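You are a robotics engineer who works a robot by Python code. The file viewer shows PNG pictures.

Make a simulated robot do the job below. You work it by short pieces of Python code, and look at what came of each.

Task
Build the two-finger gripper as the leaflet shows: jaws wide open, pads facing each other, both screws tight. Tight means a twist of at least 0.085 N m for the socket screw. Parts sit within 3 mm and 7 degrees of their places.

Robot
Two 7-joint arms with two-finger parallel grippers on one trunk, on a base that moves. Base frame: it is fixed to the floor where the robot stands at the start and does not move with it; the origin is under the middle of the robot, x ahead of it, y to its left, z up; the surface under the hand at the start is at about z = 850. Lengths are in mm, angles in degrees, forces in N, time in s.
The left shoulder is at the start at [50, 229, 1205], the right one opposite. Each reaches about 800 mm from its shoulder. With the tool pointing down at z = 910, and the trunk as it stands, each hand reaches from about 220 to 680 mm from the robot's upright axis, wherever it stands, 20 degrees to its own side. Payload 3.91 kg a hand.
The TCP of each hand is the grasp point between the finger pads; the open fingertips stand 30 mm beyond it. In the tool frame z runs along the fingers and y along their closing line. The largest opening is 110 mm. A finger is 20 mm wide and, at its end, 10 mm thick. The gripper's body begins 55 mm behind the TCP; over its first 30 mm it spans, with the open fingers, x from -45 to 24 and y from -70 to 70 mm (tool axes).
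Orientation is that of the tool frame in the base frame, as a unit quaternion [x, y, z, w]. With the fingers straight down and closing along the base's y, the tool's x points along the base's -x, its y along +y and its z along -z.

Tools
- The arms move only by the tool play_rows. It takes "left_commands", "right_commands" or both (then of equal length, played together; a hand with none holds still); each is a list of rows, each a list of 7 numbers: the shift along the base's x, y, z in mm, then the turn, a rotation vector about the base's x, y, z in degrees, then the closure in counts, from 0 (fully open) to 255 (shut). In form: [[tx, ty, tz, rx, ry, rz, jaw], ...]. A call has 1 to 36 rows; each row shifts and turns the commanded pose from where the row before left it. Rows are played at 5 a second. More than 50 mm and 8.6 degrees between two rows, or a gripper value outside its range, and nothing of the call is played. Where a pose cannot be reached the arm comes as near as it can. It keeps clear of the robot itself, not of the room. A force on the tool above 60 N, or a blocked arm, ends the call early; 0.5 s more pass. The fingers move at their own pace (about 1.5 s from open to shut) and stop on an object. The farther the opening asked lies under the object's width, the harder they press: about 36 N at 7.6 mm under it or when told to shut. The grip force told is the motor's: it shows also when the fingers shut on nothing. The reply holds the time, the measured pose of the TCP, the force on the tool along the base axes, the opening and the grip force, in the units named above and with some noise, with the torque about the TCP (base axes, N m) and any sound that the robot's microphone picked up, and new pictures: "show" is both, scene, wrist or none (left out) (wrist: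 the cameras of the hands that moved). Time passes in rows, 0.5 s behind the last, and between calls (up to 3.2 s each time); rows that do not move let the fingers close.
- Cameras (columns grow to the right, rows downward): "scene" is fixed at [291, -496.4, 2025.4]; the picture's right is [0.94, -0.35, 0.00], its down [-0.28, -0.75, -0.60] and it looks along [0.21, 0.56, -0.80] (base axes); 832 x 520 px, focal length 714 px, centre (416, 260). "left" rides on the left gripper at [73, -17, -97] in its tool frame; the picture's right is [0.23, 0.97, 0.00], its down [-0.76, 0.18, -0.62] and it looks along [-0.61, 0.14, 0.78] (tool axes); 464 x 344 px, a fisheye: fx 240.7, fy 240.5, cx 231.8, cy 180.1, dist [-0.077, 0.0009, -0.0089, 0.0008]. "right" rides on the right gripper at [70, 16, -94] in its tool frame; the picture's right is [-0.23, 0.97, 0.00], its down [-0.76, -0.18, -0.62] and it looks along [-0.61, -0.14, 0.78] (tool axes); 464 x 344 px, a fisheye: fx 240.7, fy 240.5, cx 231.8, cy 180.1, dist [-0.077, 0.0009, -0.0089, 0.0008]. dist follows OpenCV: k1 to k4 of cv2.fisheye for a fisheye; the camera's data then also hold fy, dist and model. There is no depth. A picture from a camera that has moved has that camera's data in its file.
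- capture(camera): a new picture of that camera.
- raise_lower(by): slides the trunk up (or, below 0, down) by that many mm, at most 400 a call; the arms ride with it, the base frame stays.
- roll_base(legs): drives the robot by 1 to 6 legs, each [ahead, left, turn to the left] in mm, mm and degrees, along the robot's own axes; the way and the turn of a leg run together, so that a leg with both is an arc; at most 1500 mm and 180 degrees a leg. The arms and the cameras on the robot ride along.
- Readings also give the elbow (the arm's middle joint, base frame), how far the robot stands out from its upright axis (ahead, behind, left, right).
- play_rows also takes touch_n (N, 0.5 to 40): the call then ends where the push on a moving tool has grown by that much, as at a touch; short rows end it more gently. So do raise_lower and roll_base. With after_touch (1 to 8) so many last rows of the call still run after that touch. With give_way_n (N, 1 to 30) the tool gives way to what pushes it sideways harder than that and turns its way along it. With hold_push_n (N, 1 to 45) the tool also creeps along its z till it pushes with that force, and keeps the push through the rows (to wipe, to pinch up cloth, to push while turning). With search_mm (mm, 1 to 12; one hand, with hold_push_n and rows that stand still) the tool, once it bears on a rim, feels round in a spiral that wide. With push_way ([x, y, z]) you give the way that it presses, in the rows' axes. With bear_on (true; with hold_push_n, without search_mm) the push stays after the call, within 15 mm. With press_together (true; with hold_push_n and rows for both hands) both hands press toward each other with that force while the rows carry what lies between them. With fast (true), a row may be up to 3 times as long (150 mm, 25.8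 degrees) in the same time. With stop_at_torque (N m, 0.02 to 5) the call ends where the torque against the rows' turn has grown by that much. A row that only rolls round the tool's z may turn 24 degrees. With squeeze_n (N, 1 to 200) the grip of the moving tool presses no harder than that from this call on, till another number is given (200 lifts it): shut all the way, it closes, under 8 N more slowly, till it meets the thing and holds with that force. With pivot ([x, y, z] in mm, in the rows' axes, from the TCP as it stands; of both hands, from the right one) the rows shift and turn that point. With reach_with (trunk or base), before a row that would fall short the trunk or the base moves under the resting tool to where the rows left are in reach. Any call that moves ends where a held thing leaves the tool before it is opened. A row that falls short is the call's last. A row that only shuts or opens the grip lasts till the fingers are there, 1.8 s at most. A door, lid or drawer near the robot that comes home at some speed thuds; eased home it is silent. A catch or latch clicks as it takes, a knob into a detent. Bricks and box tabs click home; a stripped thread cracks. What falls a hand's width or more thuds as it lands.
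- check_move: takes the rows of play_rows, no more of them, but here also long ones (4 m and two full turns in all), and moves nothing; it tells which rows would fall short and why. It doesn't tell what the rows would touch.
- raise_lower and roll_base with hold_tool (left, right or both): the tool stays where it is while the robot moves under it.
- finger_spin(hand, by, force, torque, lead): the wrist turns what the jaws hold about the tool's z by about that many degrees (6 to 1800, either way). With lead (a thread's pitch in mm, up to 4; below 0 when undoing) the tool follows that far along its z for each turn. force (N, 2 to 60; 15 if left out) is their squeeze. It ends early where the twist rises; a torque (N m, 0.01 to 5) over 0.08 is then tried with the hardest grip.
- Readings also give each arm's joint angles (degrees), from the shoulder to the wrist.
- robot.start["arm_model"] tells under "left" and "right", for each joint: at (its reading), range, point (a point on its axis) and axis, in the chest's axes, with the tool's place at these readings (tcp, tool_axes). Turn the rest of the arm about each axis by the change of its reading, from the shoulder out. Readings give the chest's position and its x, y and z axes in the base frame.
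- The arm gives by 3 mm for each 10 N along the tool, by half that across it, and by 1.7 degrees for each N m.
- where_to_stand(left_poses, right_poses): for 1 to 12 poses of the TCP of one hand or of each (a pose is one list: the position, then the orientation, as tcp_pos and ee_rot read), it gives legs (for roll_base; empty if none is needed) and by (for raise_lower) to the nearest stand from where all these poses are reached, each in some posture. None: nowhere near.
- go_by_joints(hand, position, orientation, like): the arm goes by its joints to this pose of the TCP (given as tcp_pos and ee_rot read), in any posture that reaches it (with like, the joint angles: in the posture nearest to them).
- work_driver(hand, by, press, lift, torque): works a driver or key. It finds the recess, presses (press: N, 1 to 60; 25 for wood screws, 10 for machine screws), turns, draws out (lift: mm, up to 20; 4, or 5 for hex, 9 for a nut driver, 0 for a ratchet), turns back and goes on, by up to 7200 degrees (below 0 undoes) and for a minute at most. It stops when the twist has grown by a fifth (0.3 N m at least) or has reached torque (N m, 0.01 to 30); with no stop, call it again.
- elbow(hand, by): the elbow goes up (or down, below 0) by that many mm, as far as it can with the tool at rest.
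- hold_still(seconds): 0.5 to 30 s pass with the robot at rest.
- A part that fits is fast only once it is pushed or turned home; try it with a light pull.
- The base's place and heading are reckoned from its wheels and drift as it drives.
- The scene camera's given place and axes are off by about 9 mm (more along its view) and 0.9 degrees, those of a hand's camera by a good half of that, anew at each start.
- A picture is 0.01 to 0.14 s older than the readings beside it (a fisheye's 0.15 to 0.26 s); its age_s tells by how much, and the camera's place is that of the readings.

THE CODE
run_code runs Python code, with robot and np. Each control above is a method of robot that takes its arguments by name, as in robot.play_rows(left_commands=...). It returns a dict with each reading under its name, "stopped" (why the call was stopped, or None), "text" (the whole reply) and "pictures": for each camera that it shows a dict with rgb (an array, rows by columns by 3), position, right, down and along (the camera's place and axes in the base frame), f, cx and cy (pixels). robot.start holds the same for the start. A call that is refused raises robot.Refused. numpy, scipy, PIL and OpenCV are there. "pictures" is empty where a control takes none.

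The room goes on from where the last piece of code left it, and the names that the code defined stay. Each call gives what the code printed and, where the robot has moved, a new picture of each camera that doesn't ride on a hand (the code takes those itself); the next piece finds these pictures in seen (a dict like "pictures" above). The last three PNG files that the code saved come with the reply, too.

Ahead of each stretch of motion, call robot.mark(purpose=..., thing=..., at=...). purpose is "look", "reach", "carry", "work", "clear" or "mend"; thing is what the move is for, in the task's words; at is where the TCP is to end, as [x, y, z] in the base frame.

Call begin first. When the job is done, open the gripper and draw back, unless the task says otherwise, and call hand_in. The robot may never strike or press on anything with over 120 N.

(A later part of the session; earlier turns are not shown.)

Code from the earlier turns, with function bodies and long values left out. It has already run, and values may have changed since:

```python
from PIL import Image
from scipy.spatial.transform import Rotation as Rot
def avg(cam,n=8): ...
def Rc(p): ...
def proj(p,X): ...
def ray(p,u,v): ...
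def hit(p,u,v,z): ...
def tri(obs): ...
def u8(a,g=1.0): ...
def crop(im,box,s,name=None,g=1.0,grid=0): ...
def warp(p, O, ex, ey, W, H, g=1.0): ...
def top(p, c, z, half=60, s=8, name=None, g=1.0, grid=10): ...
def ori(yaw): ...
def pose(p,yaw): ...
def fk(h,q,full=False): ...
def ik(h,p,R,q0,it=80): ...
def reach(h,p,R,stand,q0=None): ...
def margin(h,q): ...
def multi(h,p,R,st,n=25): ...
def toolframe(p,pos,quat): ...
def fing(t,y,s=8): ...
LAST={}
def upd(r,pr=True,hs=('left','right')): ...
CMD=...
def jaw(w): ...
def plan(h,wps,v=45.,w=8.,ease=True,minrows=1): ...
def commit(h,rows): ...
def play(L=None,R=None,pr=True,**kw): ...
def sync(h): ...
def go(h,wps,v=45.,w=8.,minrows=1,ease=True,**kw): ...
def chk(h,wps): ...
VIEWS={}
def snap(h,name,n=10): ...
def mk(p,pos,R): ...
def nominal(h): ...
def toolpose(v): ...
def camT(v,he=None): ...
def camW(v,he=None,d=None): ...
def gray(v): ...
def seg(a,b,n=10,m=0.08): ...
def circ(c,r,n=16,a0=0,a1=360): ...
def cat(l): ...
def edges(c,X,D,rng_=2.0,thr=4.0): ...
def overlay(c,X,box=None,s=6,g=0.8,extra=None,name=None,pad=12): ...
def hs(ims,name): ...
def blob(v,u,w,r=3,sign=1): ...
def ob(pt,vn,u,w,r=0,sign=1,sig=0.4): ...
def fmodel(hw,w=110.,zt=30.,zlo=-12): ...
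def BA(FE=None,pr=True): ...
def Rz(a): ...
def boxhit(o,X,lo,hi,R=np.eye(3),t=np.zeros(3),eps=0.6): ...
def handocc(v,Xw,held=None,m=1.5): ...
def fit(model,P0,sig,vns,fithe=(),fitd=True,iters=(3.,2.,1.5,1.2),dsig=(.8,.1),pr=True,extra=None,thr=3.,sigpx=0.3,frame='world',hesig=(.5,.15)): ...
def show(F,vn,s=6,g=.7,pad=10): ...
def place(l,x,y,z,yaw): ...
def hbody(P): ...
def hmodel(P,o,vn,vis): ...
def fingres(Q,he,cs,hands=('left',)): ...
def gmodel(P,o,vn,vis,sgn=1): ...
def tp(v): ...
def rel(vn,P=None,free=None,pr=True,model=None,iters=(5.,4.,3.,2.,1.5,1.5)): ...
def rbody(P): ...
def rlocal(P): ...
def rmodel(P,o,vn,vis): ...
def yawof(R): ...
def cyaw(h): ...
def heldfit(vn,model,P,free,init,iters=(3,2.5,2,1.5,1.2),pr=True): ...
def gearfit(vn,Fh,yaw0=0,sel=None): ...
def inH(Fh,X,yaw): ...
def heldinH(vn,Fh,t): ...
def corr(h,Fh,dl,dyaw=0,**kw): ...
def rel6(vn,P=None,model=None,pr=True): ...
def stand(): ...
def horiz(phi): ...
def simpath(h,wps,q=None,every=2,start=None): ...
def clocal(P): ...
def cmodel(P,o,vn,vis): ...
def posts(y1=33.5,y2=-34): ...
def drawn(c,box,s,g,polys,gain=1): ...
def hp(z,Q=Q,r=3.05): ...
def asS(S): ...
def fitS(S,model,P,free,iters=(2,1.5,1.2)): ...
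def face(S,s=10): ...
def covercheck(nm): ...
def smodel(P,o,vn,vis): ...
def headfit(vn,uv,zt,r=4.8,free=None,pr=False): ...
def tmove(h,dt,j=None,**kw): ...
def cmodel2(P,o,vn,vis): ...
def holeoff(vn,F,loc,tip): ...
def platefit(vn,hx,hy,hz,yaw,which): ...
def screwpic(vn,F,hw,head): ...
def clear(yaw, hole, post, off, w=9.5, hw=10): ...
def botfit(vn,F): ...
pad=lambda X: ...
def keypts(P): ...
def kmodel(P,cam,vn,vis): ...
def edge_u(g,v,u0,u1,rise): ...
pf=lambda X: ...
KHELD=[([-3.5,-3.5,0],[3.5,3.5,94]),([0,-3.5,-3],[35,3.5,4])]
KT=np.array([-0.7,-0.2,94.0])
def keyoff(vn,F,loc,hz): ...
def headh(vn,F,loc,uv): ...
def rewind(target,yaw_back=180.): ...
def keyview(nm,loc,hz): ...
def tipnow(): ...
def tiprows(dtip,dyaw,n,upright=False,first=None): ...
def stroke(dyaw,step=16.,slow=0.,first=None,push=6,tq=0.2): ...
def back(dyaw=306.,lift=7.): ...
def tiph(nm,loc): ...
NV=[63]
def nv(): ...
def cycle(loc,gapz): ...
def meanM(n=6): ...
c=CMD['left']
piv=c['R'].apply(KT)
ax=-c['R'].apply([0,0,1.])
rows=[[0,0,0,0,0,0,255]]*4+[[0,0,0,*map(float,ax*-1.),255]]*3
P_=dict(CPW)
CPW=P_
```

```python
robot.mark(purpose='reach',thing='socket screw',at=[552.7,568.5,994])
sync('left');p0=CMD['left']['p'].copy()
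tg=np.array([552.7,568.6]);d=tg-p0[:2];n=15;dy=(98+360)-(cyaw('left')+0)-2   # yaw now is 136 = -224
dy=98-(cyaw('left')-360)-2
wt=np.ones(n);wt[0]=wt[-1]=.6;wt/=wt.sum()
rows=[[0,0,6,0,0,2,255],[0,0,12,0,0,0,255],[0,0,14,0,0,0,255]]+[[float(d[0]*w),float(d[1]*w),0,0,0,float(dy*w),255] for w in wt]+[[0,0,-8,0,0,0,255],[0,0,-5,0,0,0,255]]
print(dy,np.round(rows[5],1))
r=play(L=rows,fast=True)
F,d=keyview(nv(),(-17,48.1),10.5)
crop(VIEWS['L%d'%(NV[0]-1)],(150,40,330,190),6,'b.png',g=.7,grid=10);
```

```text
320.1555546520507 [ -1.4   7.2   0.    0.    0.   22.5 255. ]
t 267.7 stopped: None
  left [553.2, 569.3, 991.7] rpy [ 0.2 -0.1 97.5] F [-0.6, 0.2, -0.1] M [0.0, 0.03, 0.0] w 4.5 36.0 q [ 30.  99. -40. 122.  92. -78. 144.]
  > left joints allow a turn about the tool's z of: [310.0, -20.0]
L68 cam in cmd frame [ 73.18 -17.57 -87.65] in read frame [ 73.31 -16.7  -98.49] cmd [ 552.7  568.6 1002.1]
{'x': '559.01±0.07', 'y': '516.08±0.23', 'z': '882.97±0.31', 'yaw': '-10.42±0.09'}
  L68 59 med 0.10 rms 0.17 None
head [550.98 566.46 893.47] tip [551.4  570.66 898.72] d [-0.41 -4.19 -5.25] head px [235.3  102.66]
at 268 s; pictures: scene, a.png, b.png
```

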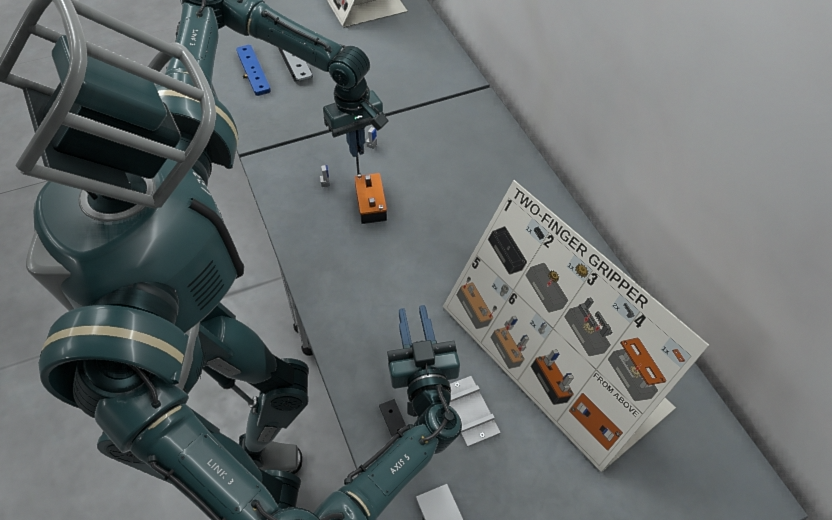

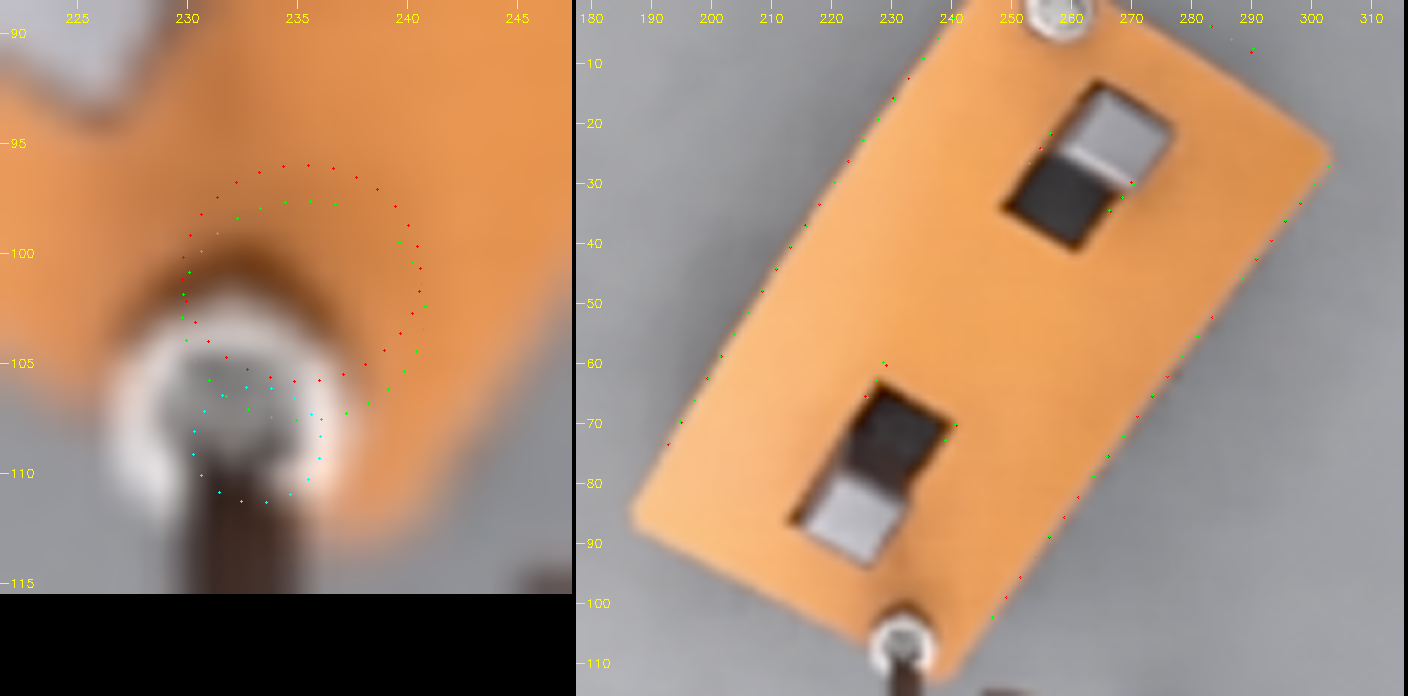

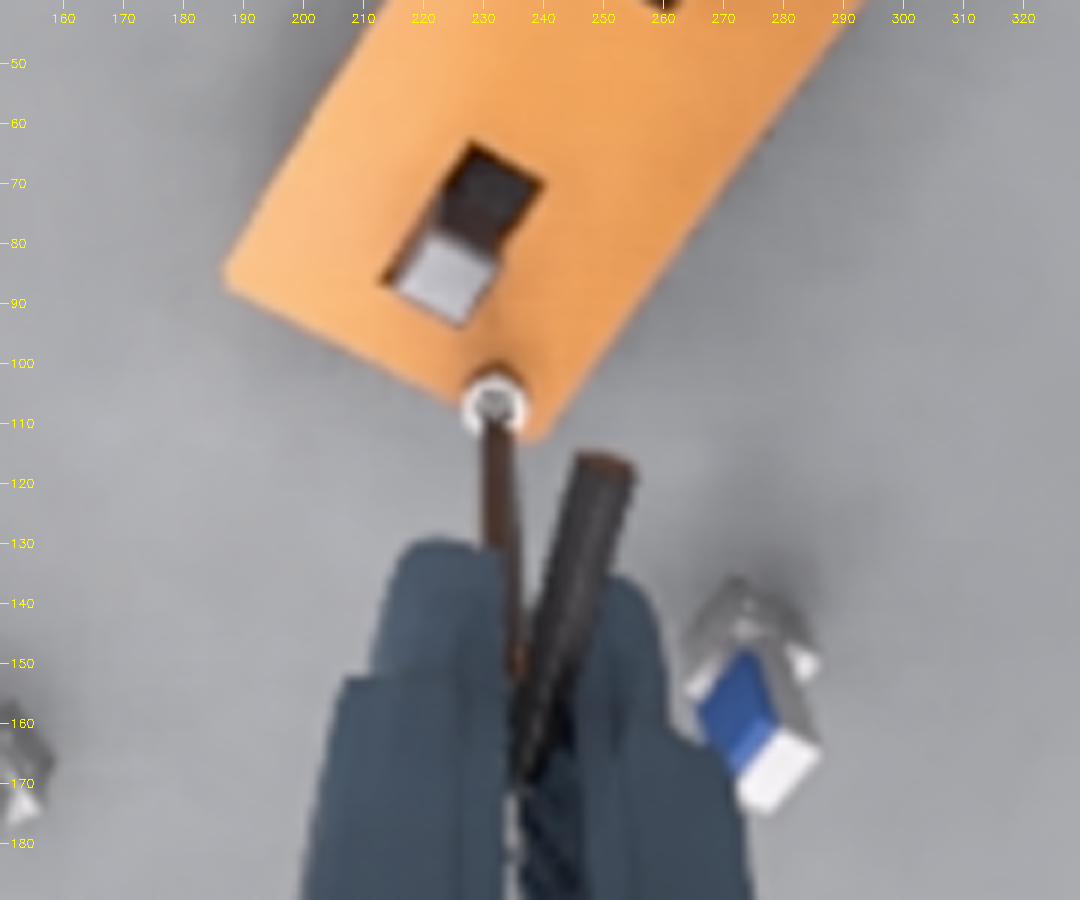

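```python
def tipedge(vn):
    g=VIEWS[vn]['rgb'].mean(2);print(vn);print(np.round(g[103:116,227:238]).astype(int))
tipedge('L55');tipedge('L68')
P_=dict(CPW);P_.update(x=560.5,y=519.5,yaw=-10.2);CPW=P_
F=rel('L68',CPW,model=cmodel2);print(holeoff('L68',F,(-17,48.1),KT))
c=camT(VIEWS['L68']);u0=proj(c,KT);J=np.array([proj(c,KT+e)-u0 for e in np.eye(3)]).T;print(u0,J)
Image.fromarray(show(F,'L68',6,pad=14)).save('a.png')
```

```text
L55
[[102 110 142 169 186 194 203 199 203 214 188]
 [111 147 202 176 157 159 169 166 174 201 213]
 [139 180 221 169 138 144 151 150 136 135 190]
 [140 184 221 161 121 118 118 123 112 108 180]
 [132 175 213 143  85  70  68  77  89 119 180]
 [129 164 196 130  64  32  28  40  78 136 172]
 [135 159 173 126  72  31  22  33  76 132 148]
 [134 152 156 100  51  27  25  32  57  99 133]
 [133 148 151  90  40  26  28  33  49  84 129]
 [129 142 149  89  40  27  28  34  50  82 126]
 [123 134 144  87  40  28  28  35  50  79 117]
 [123 128 131  80  39  28  28  34  46  71 106]
 [125 128 126  77  39  28  28  34  42  61 100]]
L68
[[101  88 108 124 143 156 145 121  91  71  97]
 [107 123 170 173 174 176 178 165 138 105 100]
 [145 175 196 138 110 117 125 147 166 168 127]
 [173 195 173 132 108 104 112 130 166 203 151]
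 [182 196 145 126 117 111 117 120 160 219 177]
 [183 197 143 108 102 107 105  98 146 222 191]
 [186 209 177  99  69  85  74  79 141 219 187]
 [174 206 203 110  44  45  55 112 178 219 179]
 [152 175 185 101  35  27  39  82 137 180 159]
 [136 144 147  82  33  28  31  46  89 142 145]
 [135 130 116  66  32  31  32  40  77 128 137]
 [136 130 110  63  33  32  35  42  73 118 126]
 [137 131 112  65  34  33  35  43  73 116 125]]
{'x': '560.04±0.04', 'y': '521.67±0.06', 'z': '883.13±0.20', 'yaw': '-10.38±0.08'}
  L68 87 med 0.10 rms 0.11 None
(array([551.99, 572.04, 883.13]), array([551.4 , 570.66, 898.72]), array([  0.59,   1.38, -15.59]))
[233.17 108.74] [[ 0.27  1.14 -0.01]
 [-1.03  0.25 -0.42]]
at 268 s; pictures: a.png
```

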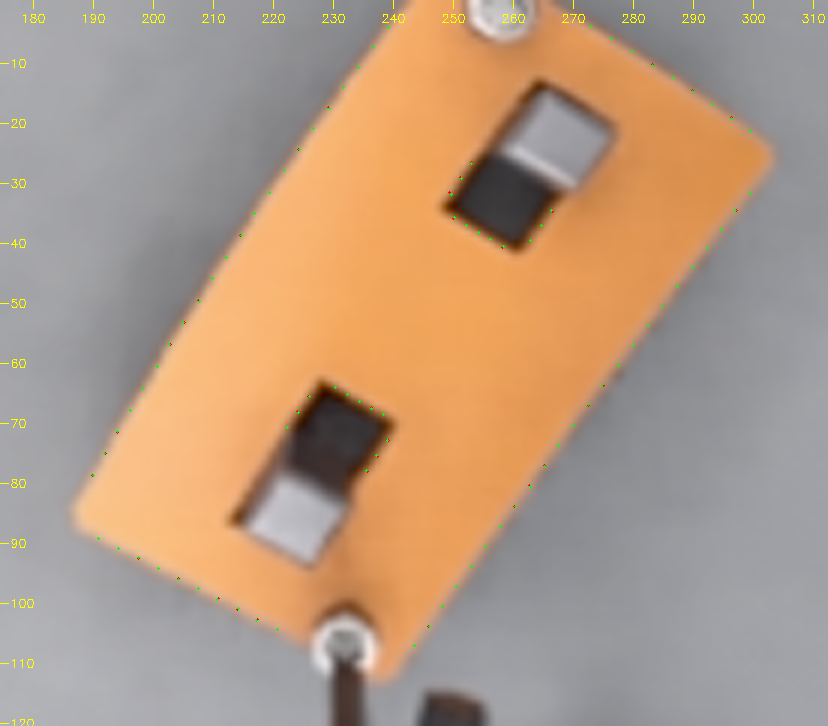

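```python
KT=np.array([-3.0,-0.2,94.]);KHELD=[([-6,-3.5,0],[3.5,3.5,94]),KHELD[1]]
sync('left');robot.mark(purpose='reach',thing='socket screw',at=[554.3,567.3,990.5])
r=play(L=[[1.1,-2.0,-1.2,0,0,0,255]])
F,d=keyview(nv(),(-17,48.1),10.5)
```

```text
t 268.4 stopped: None
  left [554.8, 567.7, 990.4] rpy [ 0.2 -0.  97.4] F [0.0, 0.2, -0.9] M [0.02, -0.01, 0.04] w 4.5 35.7 q [ 30.  98. -40. 122.  91. -78. 144.]
  > left joints allow a turn about the tool's z of: [310.0, -20.0]
L69 cam in cmd frame [ 72.47 -17.92 -98.6 ] in read frame [ 72.9  -17.7  -98.56] cmd [554.3 567.3 990.5]
{'x': '561.33±0.04', 'y': '521.75±0.06', 'z': '885.29±0.19', 'yaw': '-10.36±0.08'}
  L69 89 med 0.09 rms 0.11 None
head [553.26 572.12 895.79] tip [553.7  571.44 897.38] d [-0.44  0.68 -1.59] head px [232.72 111.24]
at 268 s; pictures: scene, a.png
```

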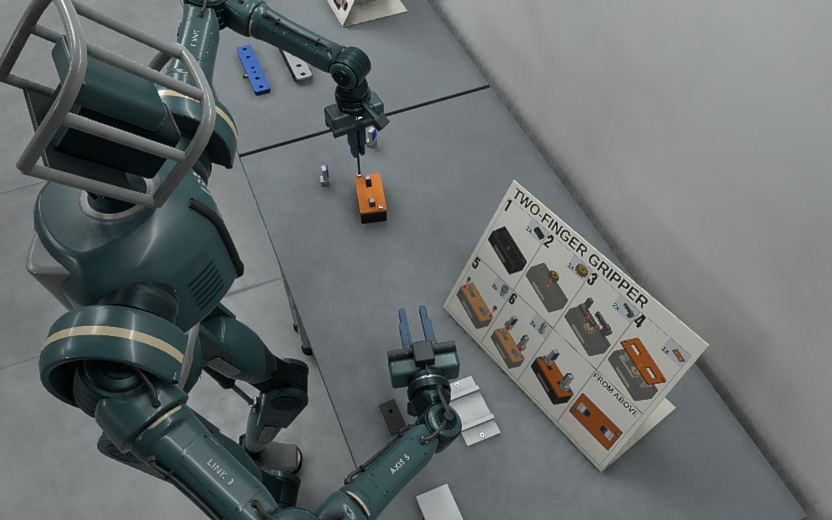

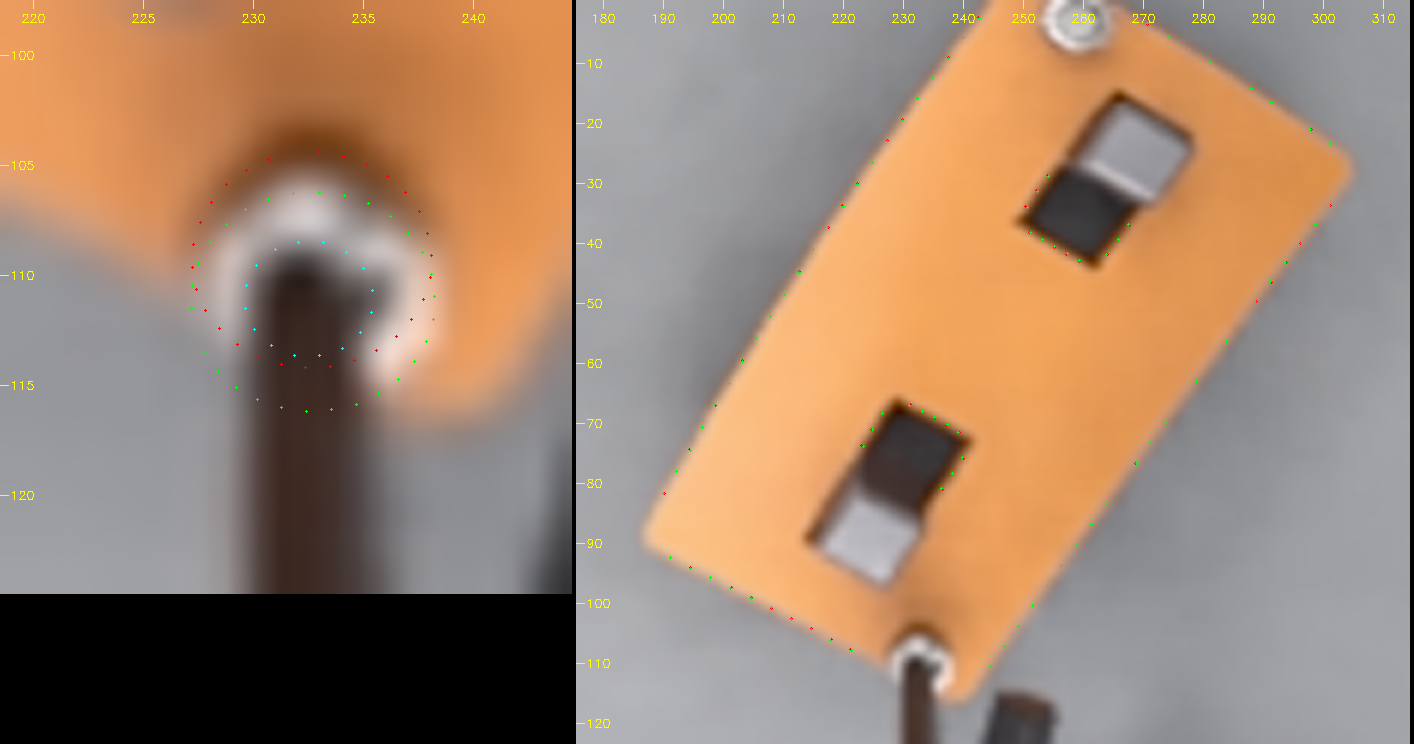

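```python
robot.mark(purpose='work',thing='socket screw',at=[553.7,567.8,986])
LA=(-17,48.1)
r=stroke(-84,slow=84,first=[-.6,.5,-1.0],tq=0.12)
F,d=keyview(nv(),LA,10)
if LAST['left_tcp_pos'][2]<987.8 and not r['stopped']:
    r=stroke(-(cyaw('left')+208),tq=0.12);print(tipnow(),cyaw('left'));F,d=keyview(nv(),LA,9.5)
```

```text
t 271.8 stopped: None
  left [551.0, 569.3, 991.2] rpy [-0.7  0.1 13.8] F [0.0, -1.2, 3.3] M [-0.08, -0.02, 0.01] w 4.5 35.4 q [ 29. 101. -41. 123.  92. -75.  60.]
  > left joints allow a turn about the tool's z of: [230.0, -110.0]
L70 cam in cmd frame [ 73.58 -16.39 -96.01] in read frame [ 73.58 -16.39 -96.01] cmd [551.  569.3 991.2]
{'x': '562.38±0.11', 'y': '520.52±0.10', 'z': '887.03±0.30', 'yaw': '-11.14±0.10'}
  L70 81 med 0.19 rms 0.23 None
head [555.   571.   897.03] tip [554.41 570.25 895.77] d [0.59 0.74 1.25] head px [232.99 112.55]
at 272 s; pictures: scene, a.png
```

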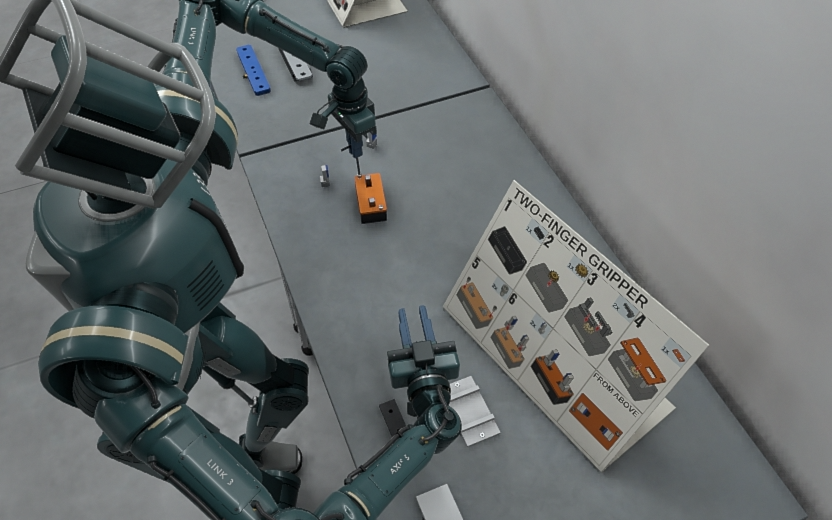

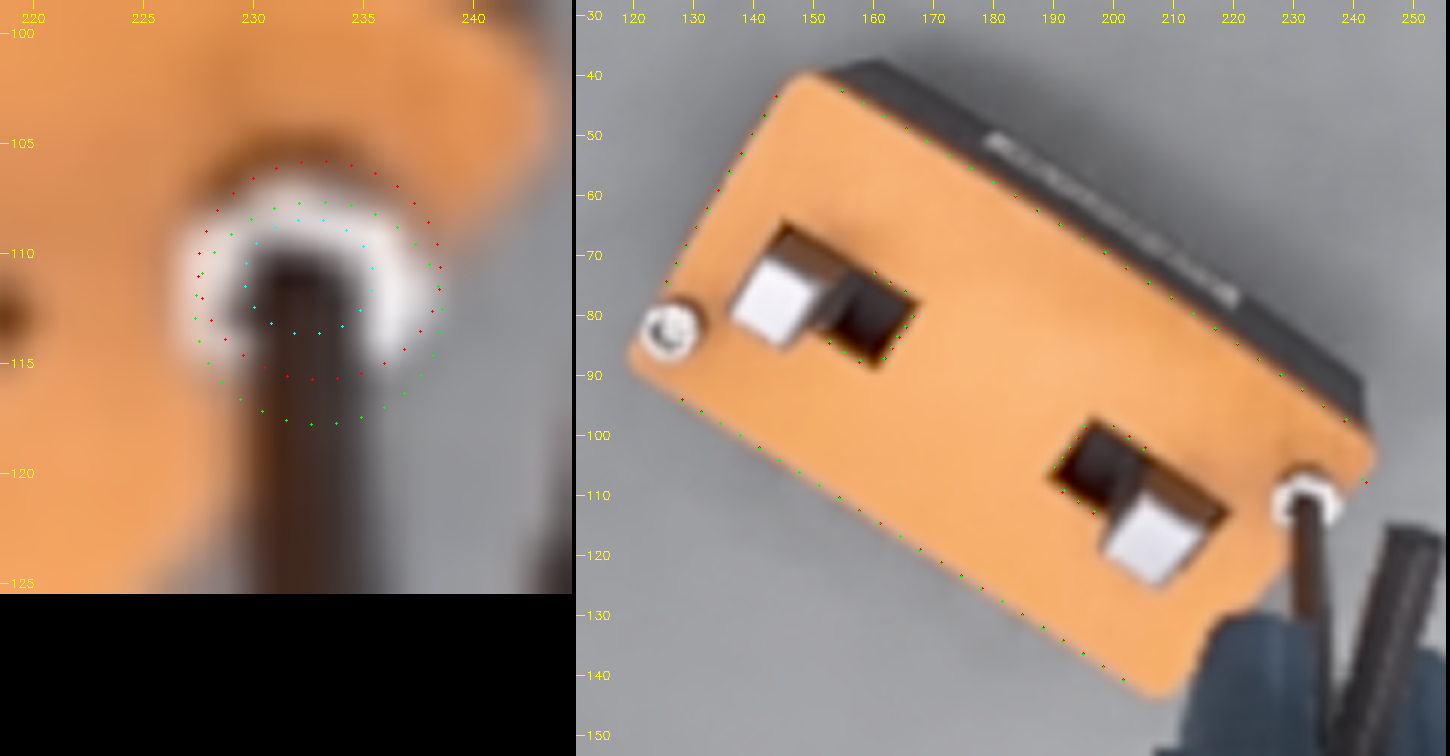

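```python
def seek(n=12,dy=-7.,rad=.6,first=(0,0,0),push=8,per=6):
    c=CMD['left'];piv=c['R'].apply(KT);ax=-c['R'].apply([0,0,1.]);rows=[];p0=np.zeros(3)
    for i in range(1,n+1):
        a=2*np.pi*i/per;rr=rad if i<n else 0;p=np.array([rr*np.cos(a),rr*np.sin(a),0])+first
        rows.append([*map(float,p-p0),*map(float,ax*dy),255]);p0=p
    return play(L=rows,hold_push_n=push,stop_at_torque=.12,pivot=[float(x) for x in piv])
r=seek(13,first=(0,-.4,0))
F,d=keyview(nv(),LA,10)
if LAST['left_tcp_pos'][2]<987.8 and not r['stopped']:
    r=stroke(-(cyaw('left')+208),tq=0.12);print(tipnow(),cyaw('left'));F,d=keyview(nv(),LA,9.5)
```

```text
t 274.9 stopped: None
  left [554.3, 573.6, 989.6] rpy [  0.3  -0.4 -77.1] F [-0.4, 0.4, 6.1] M [-0.07, 0.05, -0.02] w 4.5 36.0 q [ 29. 101. -40. 122.  92. -75. -32.]
  > left joints allow a turn about the tool's z of: [140.0, -200.0]
L71 cam in cmd frame [ 72.04 -19.27 -98.55] in read frame [ 72.04 -19.27 -98.55] cmd [554.3 573.6 989.6]
{'x': '562.19±0.08', 'y': '517.93±0.20', 'z': '888.32±0.37', 'yaw': '-10.74±0.12'}
  L71 44 med 0.08 rms 0.27 None
head [554.45 568.35 898.32] tip [554.78 567.98 896.71] d [-0.33  0.37  1.61] head px [232.4  111.31]
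at 275 s; pictures: scene, a.png
```

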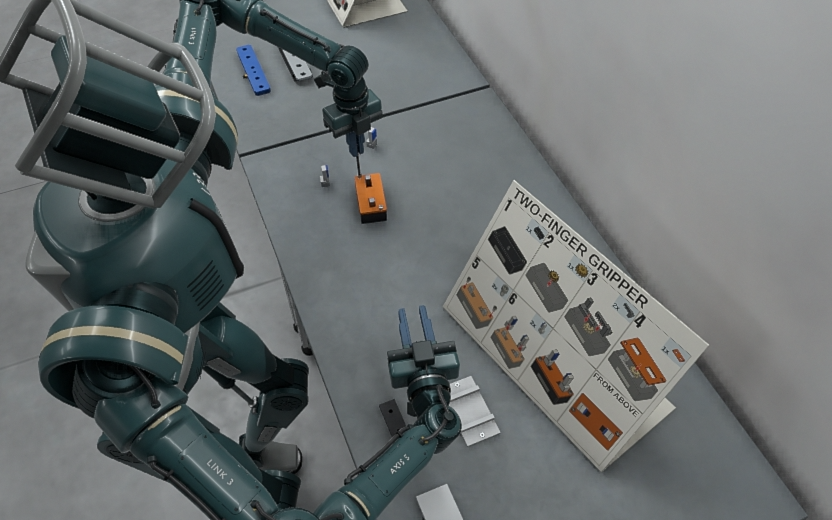

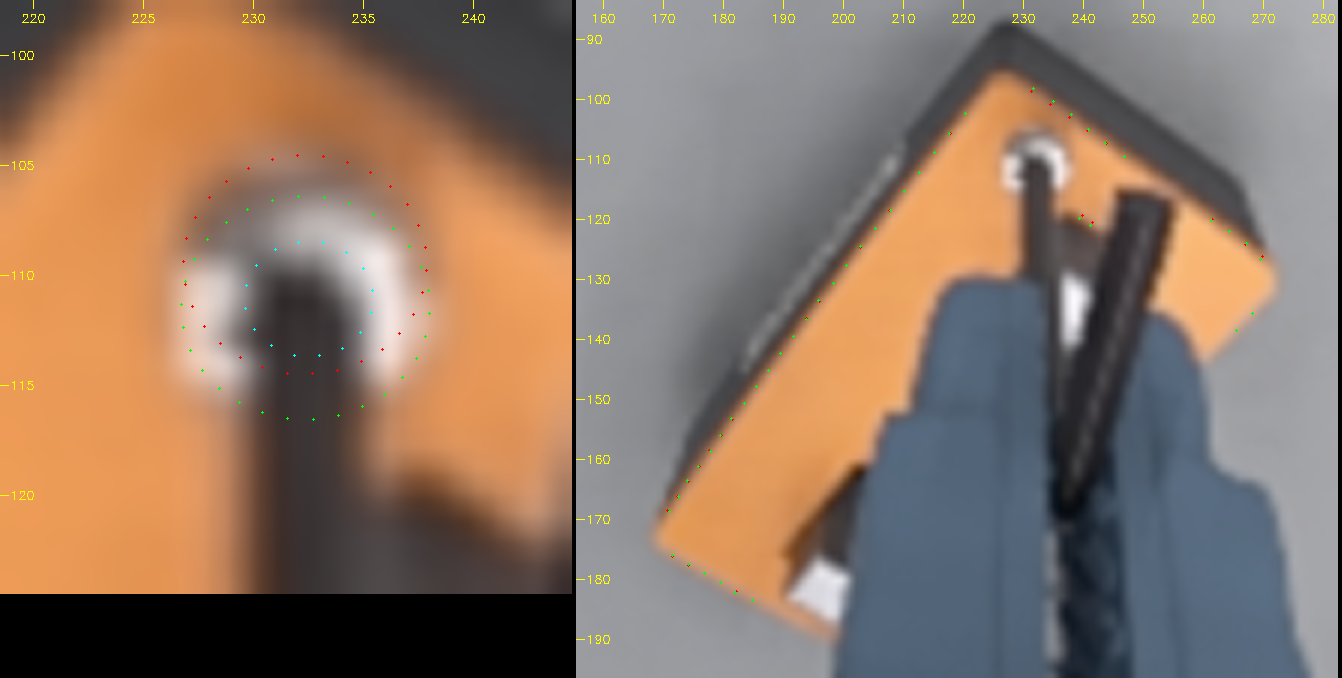

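```python
r=seek(16,dy=-8.2,rad=.5,first=(-.2,.2,0),push=3,per=5)
F,d=keyview(nv(),LA,9.5)
```

```text
t 278.6 stopped: None
  left [556.5, 569.6, 988.1] rpy [  0.3   0.7 151.5] F [0.5, -0.3, 2.7] M [-0.02, -0.1, -0.01] w 4.5 36.0 q [  28.  100.  -40.  122.   92.  -76. -162.]
  > left joints allow a turn about the tool's z of: [10.0, -330.0]
L72 cam in cmd frame [ 73.9  -16.56 -97.23] in read frame [ 73.9  -16.56 -97.23] cmd [556.5 569.6 988.1]
{'x': '559.96±0.08', 'y': '519.09±0.06', 'z': '886.05±0.21', 'yaw': '-11.26±0.10'}
  L72 93 med 0.17 rms 0.26 None
head [552.68 569.58 895.55] tip [553.77 568.9  893.85] d [-1.1   0.68  1.7 ] head px [232.13 113.13]
at 279 s; pictures: scene, a.png
```

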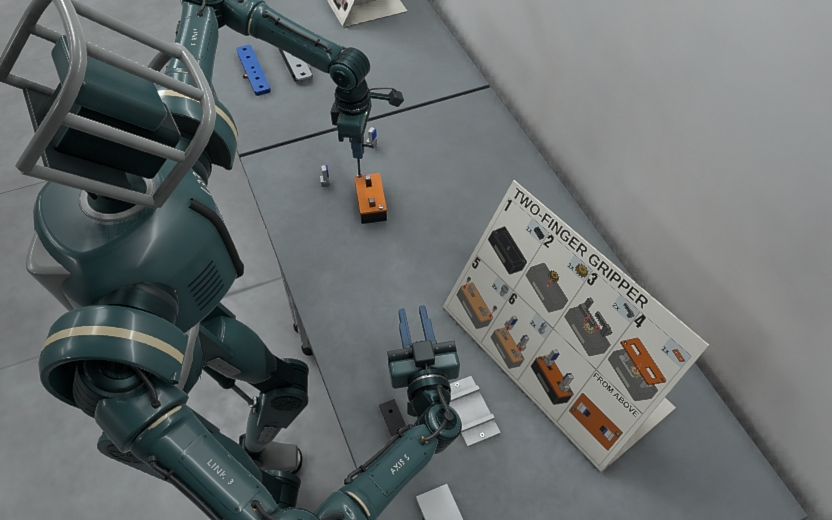

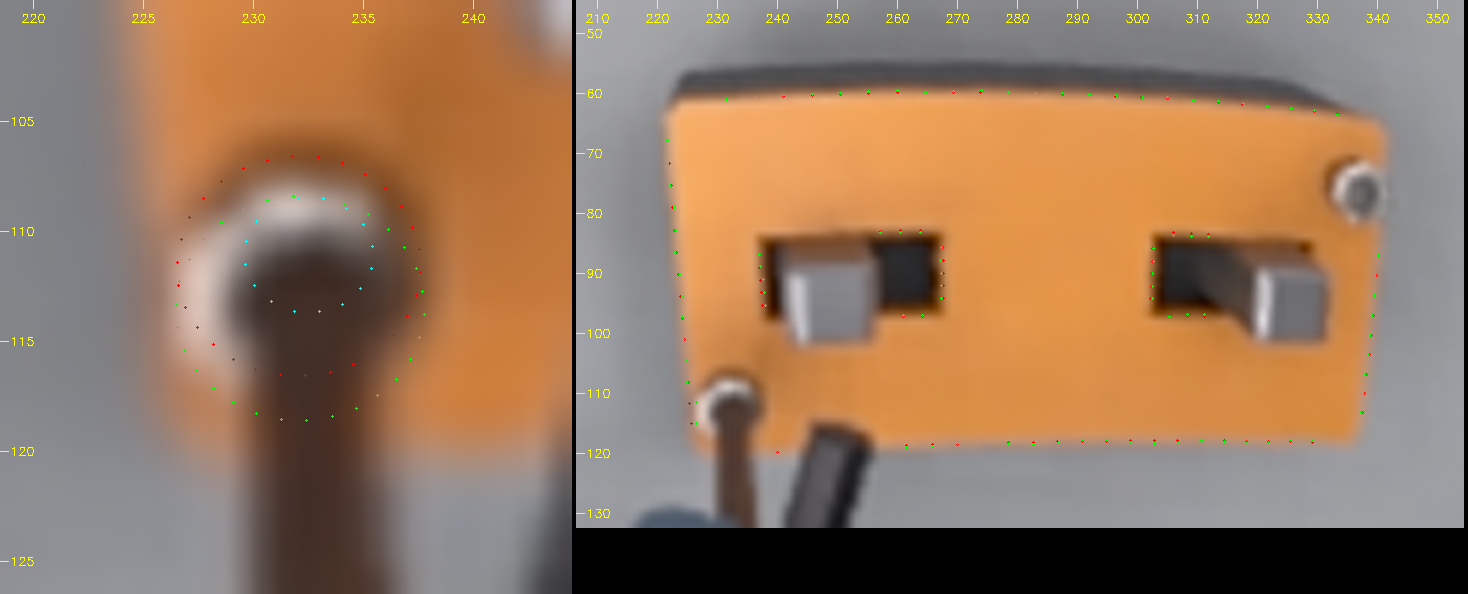

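```python
def cycle(loc,gapz,end=-208,lift=7.,push=7,tq=.1,step=16):
    back(306.,lift)
    F,d=tiph(nv(),loc);f=np.r_[np.clip(d[:2]*.8,-1.5,1.5),-1.5]
    r=stroke(end-cyaw('left'),slow=48,first=f,push=push,tq=tq,step=step)
    F,d=keyview(nv(),loc,gapz);return r
P_=dict(CPW);P_.update(x=561,y=520,yaw=-11);CPW=P_
r=cycle(LA,9,lift=5.)
```

```text
t 282.2 stopped: None
  left [554.8, 568.2, 992.0] rpy [-0.5  0.2 97.5] F [-0.3, 0.1, 0.0] M [0.05, -0.01, 0.01] w 4.5 35.9 q [ 27. 100. -38. 122.  91. -76. 144.]
  > left joints allow a turn about the tool's z of: [310.0, -20.0]
L73 cam in cmd frame [ 73.78 -16.91 -97.61] in read frame [ 73.78 -16.91 -97.61] cmd [554.8 568.2 992. ]
L73 tip over cover 13.45 d [-1.89  0.38] yaw -8.9 n 88
t 287.9 stopped: None
  left [555.9, 569.4, 985.5] rpy [  0.2   1.1 152.1] F [0.0, -0.9, 7.4] M [-0.15, -0.03, 0.0] w 4.5 36.5 q [  25.  101.  -38.  122.   91.  -73. -162.]
  > left joints allow a turn about the tool's z of: [10.0, -330.0]
L74 cam in cmd frame [ 71.11 -16.85 -97.4 ] in read frame [ 71.11 -16.85 -97.4 ] cmd [555.9 569.4 985.5]
{'x': '558.53±0.08', 'y': '520.55±0.06', 'z': '884.62±0.21', 'yaw': '-10.62±0.10'}
  L74 93 med 0.11 rms 0.27 None
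head [550.69 570.95 893.62] tip [551.78 570.46 891.3 ] d [-1.09  0.49  2.33] head px [232.33 113.32]
at 288 s; pictures: scene, a.png
```

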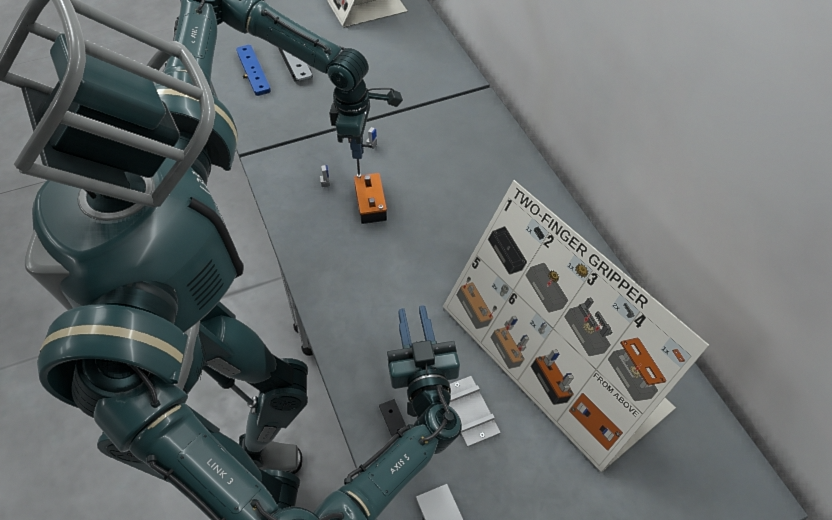

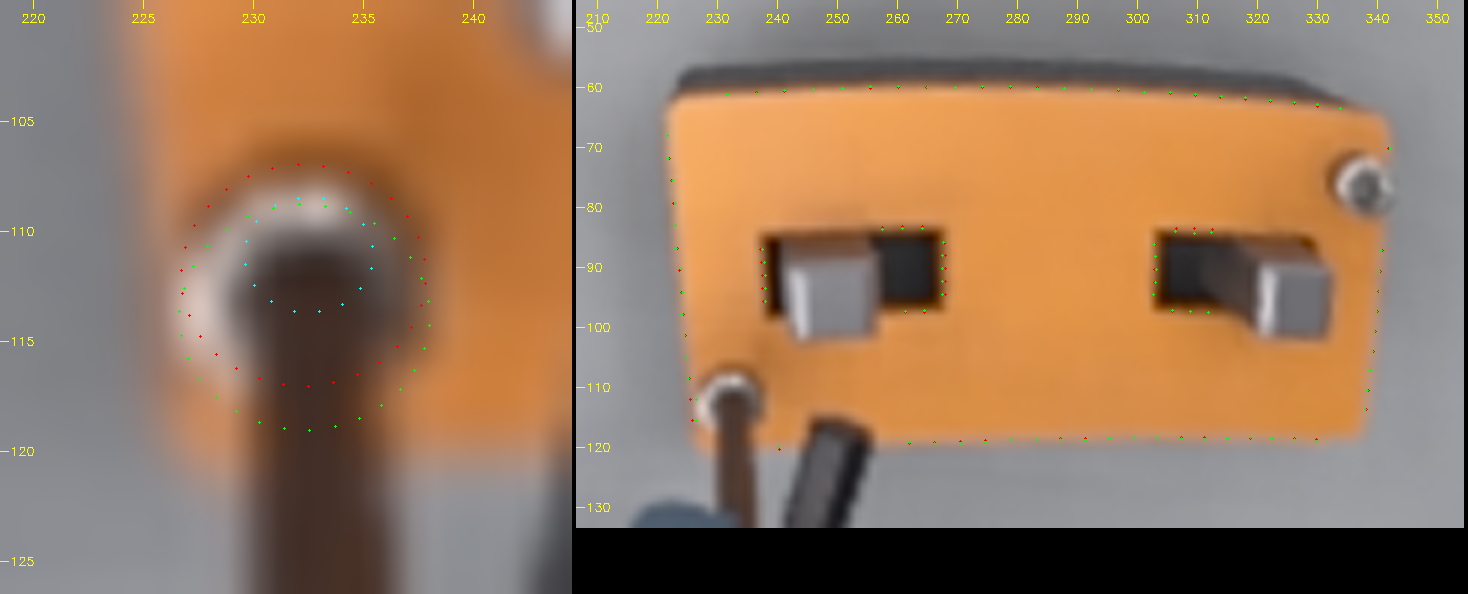

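```python
r=cycle(LA,8.,lift=7.,tq=.07)
```

```text
t 291.6 stopped: None
  left [553.2, 567.5, 989.7] rpy [-0.9  0.3 98.1] F [-0.5, -0.5, -0.5] M [0.01, 0.03, 0.01] w 4.5 35.7 q [ 21. 102. -34. 123.  92. -73. 145.]
  > left joints allow a turn about the tool's z of: [310.0, -20.0]
L75 cam in cmd frame [ 73.03 -17.7  -96.55] in read frame [ 73.03 -17.7  -96.55] cmd [553.2 567.5 989.7]
L75 tip over cover 11.52 d [-1.22  0.91] yaw -8.7 n 88
t 297.3 stopped: None
  left [554.4, 570.5, 985.3] rpy [ -0.5   1.4 151.9] F [-0.4, -1.2, 6.6] M [-0.14, -0.01, 0.03] w 4.5 36.1 q [  21.  102.  -36.  123.   91.  -71. -162.]
  > left joints allow a turn about the tool's z of: [10.0, -330.0]
L76 cam in cmd frame [ 73.41 -16.75 -97.68] in read frame [ 73.41 -16.75 -97.68] cmd [554.4 570.5 985.3]
{'x': '559.02±0.07', 'y': '520.41±0.06', 'z': '885.53±0.21', 'yaw': '-11.49±0.10'}
  L76 93 med 0.20 rms 0.26 None
head [551.94 570.93 893.53] tip [553.03 570.57 891.42] d [-1.09  0.36  2.11] head px [232.47 113.18]
at 297 s; pictures: scene, a.png
```

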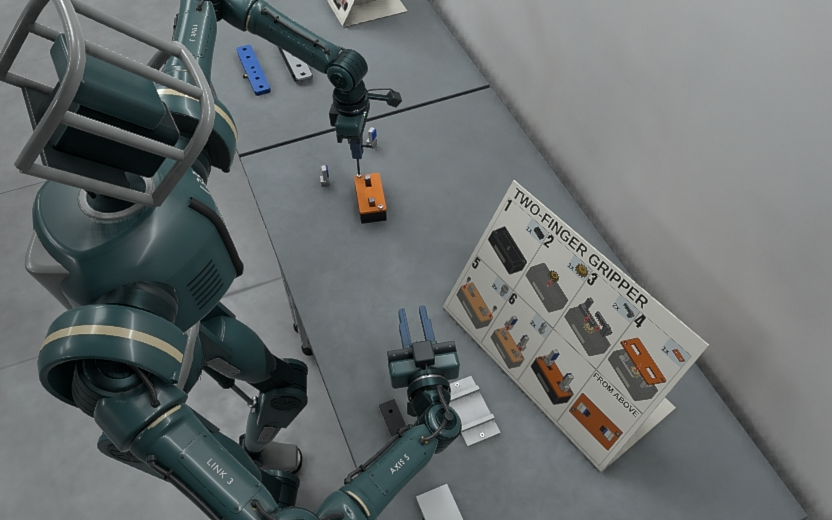

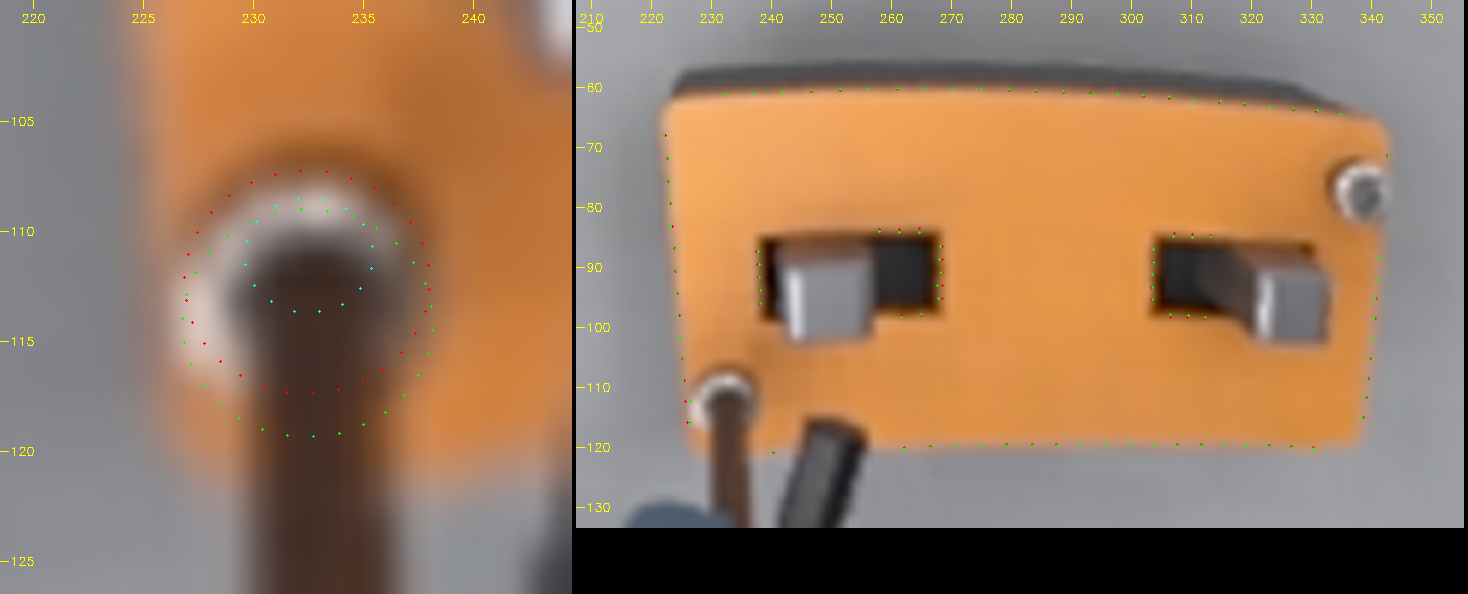

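```python
def back(dyaw=306.,lift=7.):
    c=CMD['left'];piv=c['R'].apply(KT);n=int(np.ceil(dyaw/23.))
    rv=np.degrees((ori(cyaw('left'))*c['R'].inv()).as_rotvec())*.7;R1=Rot.from_rotvec(np.radians(rv))*c['R'];ax=-R1.apply([0,0,1.])
    rows=[[0,0,lift,0,0,0,255],[0,0,0,*map(float,rv),255]]+[[0,0,0,*map(float,ax*dyaw/n),255]]*n
    return play(L=rows,pivot=[float(x) for x in piv])
r=cycle(LA,7.,lift=7.,tq=.07,step=13)
```

```text
t 300.9 stopped: None
  left [554.4, 568.8, 989.9] rpy [-0.4 -0.5 98.1] F [0.2, 1.2, -0.1] M [0.01, -0.01, 0.02] w 4.5 36.4 q [ 17. 102. -30. 123.  92. -73. 146.]
  > left joints allow a turn about the tool's z of: [310.0, -20.0]
L77 cam in cmd frame [ 72.6  -14.83 -98.67] in read frame [ 72.6  -14.83 -98.67] cmd [554.4 568.8 989.9]
L77 tip over cover 10.49 d [-1.27 -0.11] yaw -8.3 n 86
t 307.3 stopped: None
  left [555.5, 569.4, 985.0] rpy [ -0.8   0.5 151.5] F [0.7, -0.4, 6.4] M [-0.1, -0.09, 0.0] w 4.5 35.9 q [  19.  101.  -33.  122.   91.  -73. -161.]
  > left joints allow a turn about the tool's z of: [10.0, -330.0]
L78 cam in cmd frame [ 73.27 -15.59 -98.05] in read frame [ 73.27 -15.59 -98.05] cmd [555.5 569.4 985. ]
{'x': '559.10±0.08', 'y': '520.10±0.06', 'z': '885.79±0.22', 'yaw': '-10.25±0.10'}
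  L78 90 med 0.19 rms 0.25 None
head [550.92 570.46 892.79] tip [552.77 569.76 891.37] d [-1.84  0.7   1.42] head px [232.3  113.76]
at 307 s; pictures: scene, a.png
```

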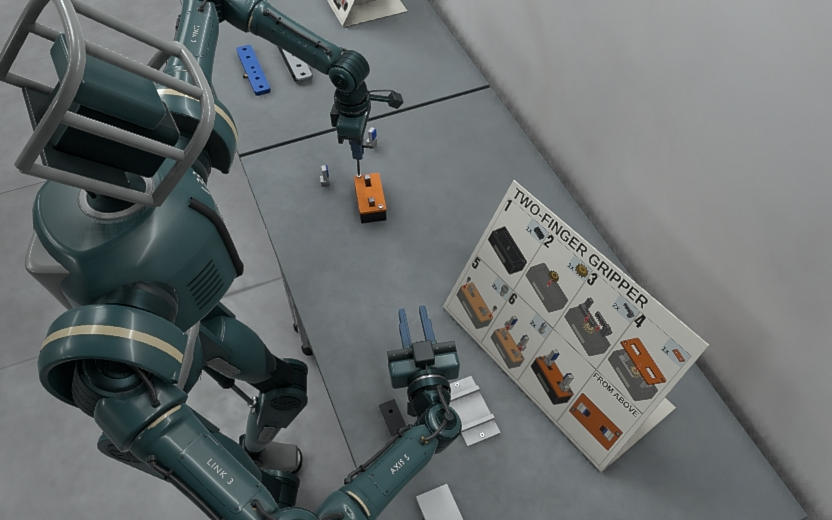

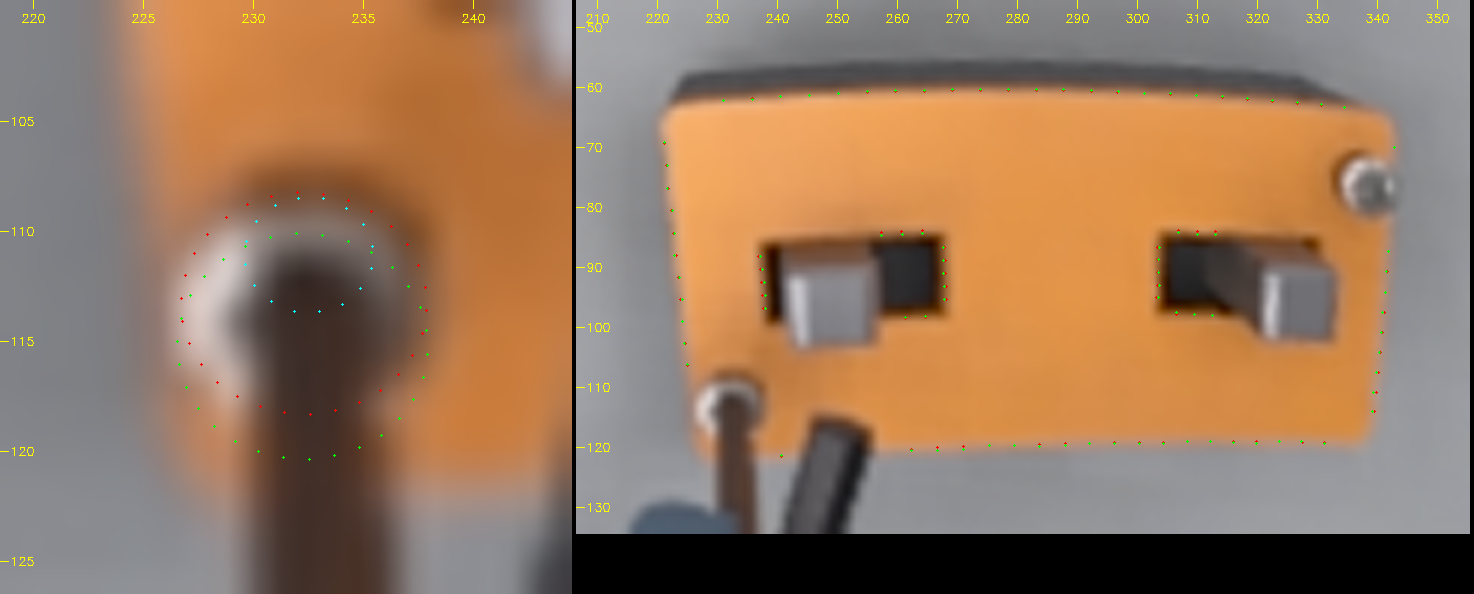

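```python
r=cycle(LA,6.5,lift=7.,tq=.065,step=9.8,push=8)
```

```text
t 311.0 stopped: None
  left [553.9, 568.6, 988.2] rpy [-0.3 -0.4 98. ] F [0.0, 0.3, -0.3] M [-0.01, -0.04, -0.01] w 4.5 36.3 q [ 15. 102. -29. 122.  92. -72. 145.]
  > left joints allow a turn about the tool's z of: [310.0, -50.0]
L79 cam in cmd frame [ 74.04 -16.69 -97.92] in read frame [ 74.04 -16.69 -97.92] cmd [553.9 568.6 988.2]
L79 tip over cover 9.10 d [-1.59  1.02] yaw -9.5 n 88
t 318.6 stopped: None
  left [556.7, 570.1, 982.8] rpy [ -0.    0.1 151.9] F [0.2, -2.3, 5.0] M [-0.19, 0.0, 0.0] w 4.5 35.7 q [  18.  101.  -32.  122.   92.  -73. -162.]
  > left joints allow a turn about the tool's z of: [10.0, -330.0]
L80 cam in cmd frame [ 73.03 -17.78 -98.25] in read frame [ 73.03 -17.78 -98.25] cmd [556.7 570.1 982.8]
{'x': '558.25±0.08', 'y': '521.86±0.06', 'z': '885.32±0.21', 'yaw': '-12.31±0.10'}
  L80 93 med 0.19 rms 0.30 None
head [551.9  572.48 891.82] tip [553.49 571.71 889.47] d [-1.59  0.77  2.36] head px [232.16 113.95]
at 319 s; pictures: scene, a.png
```

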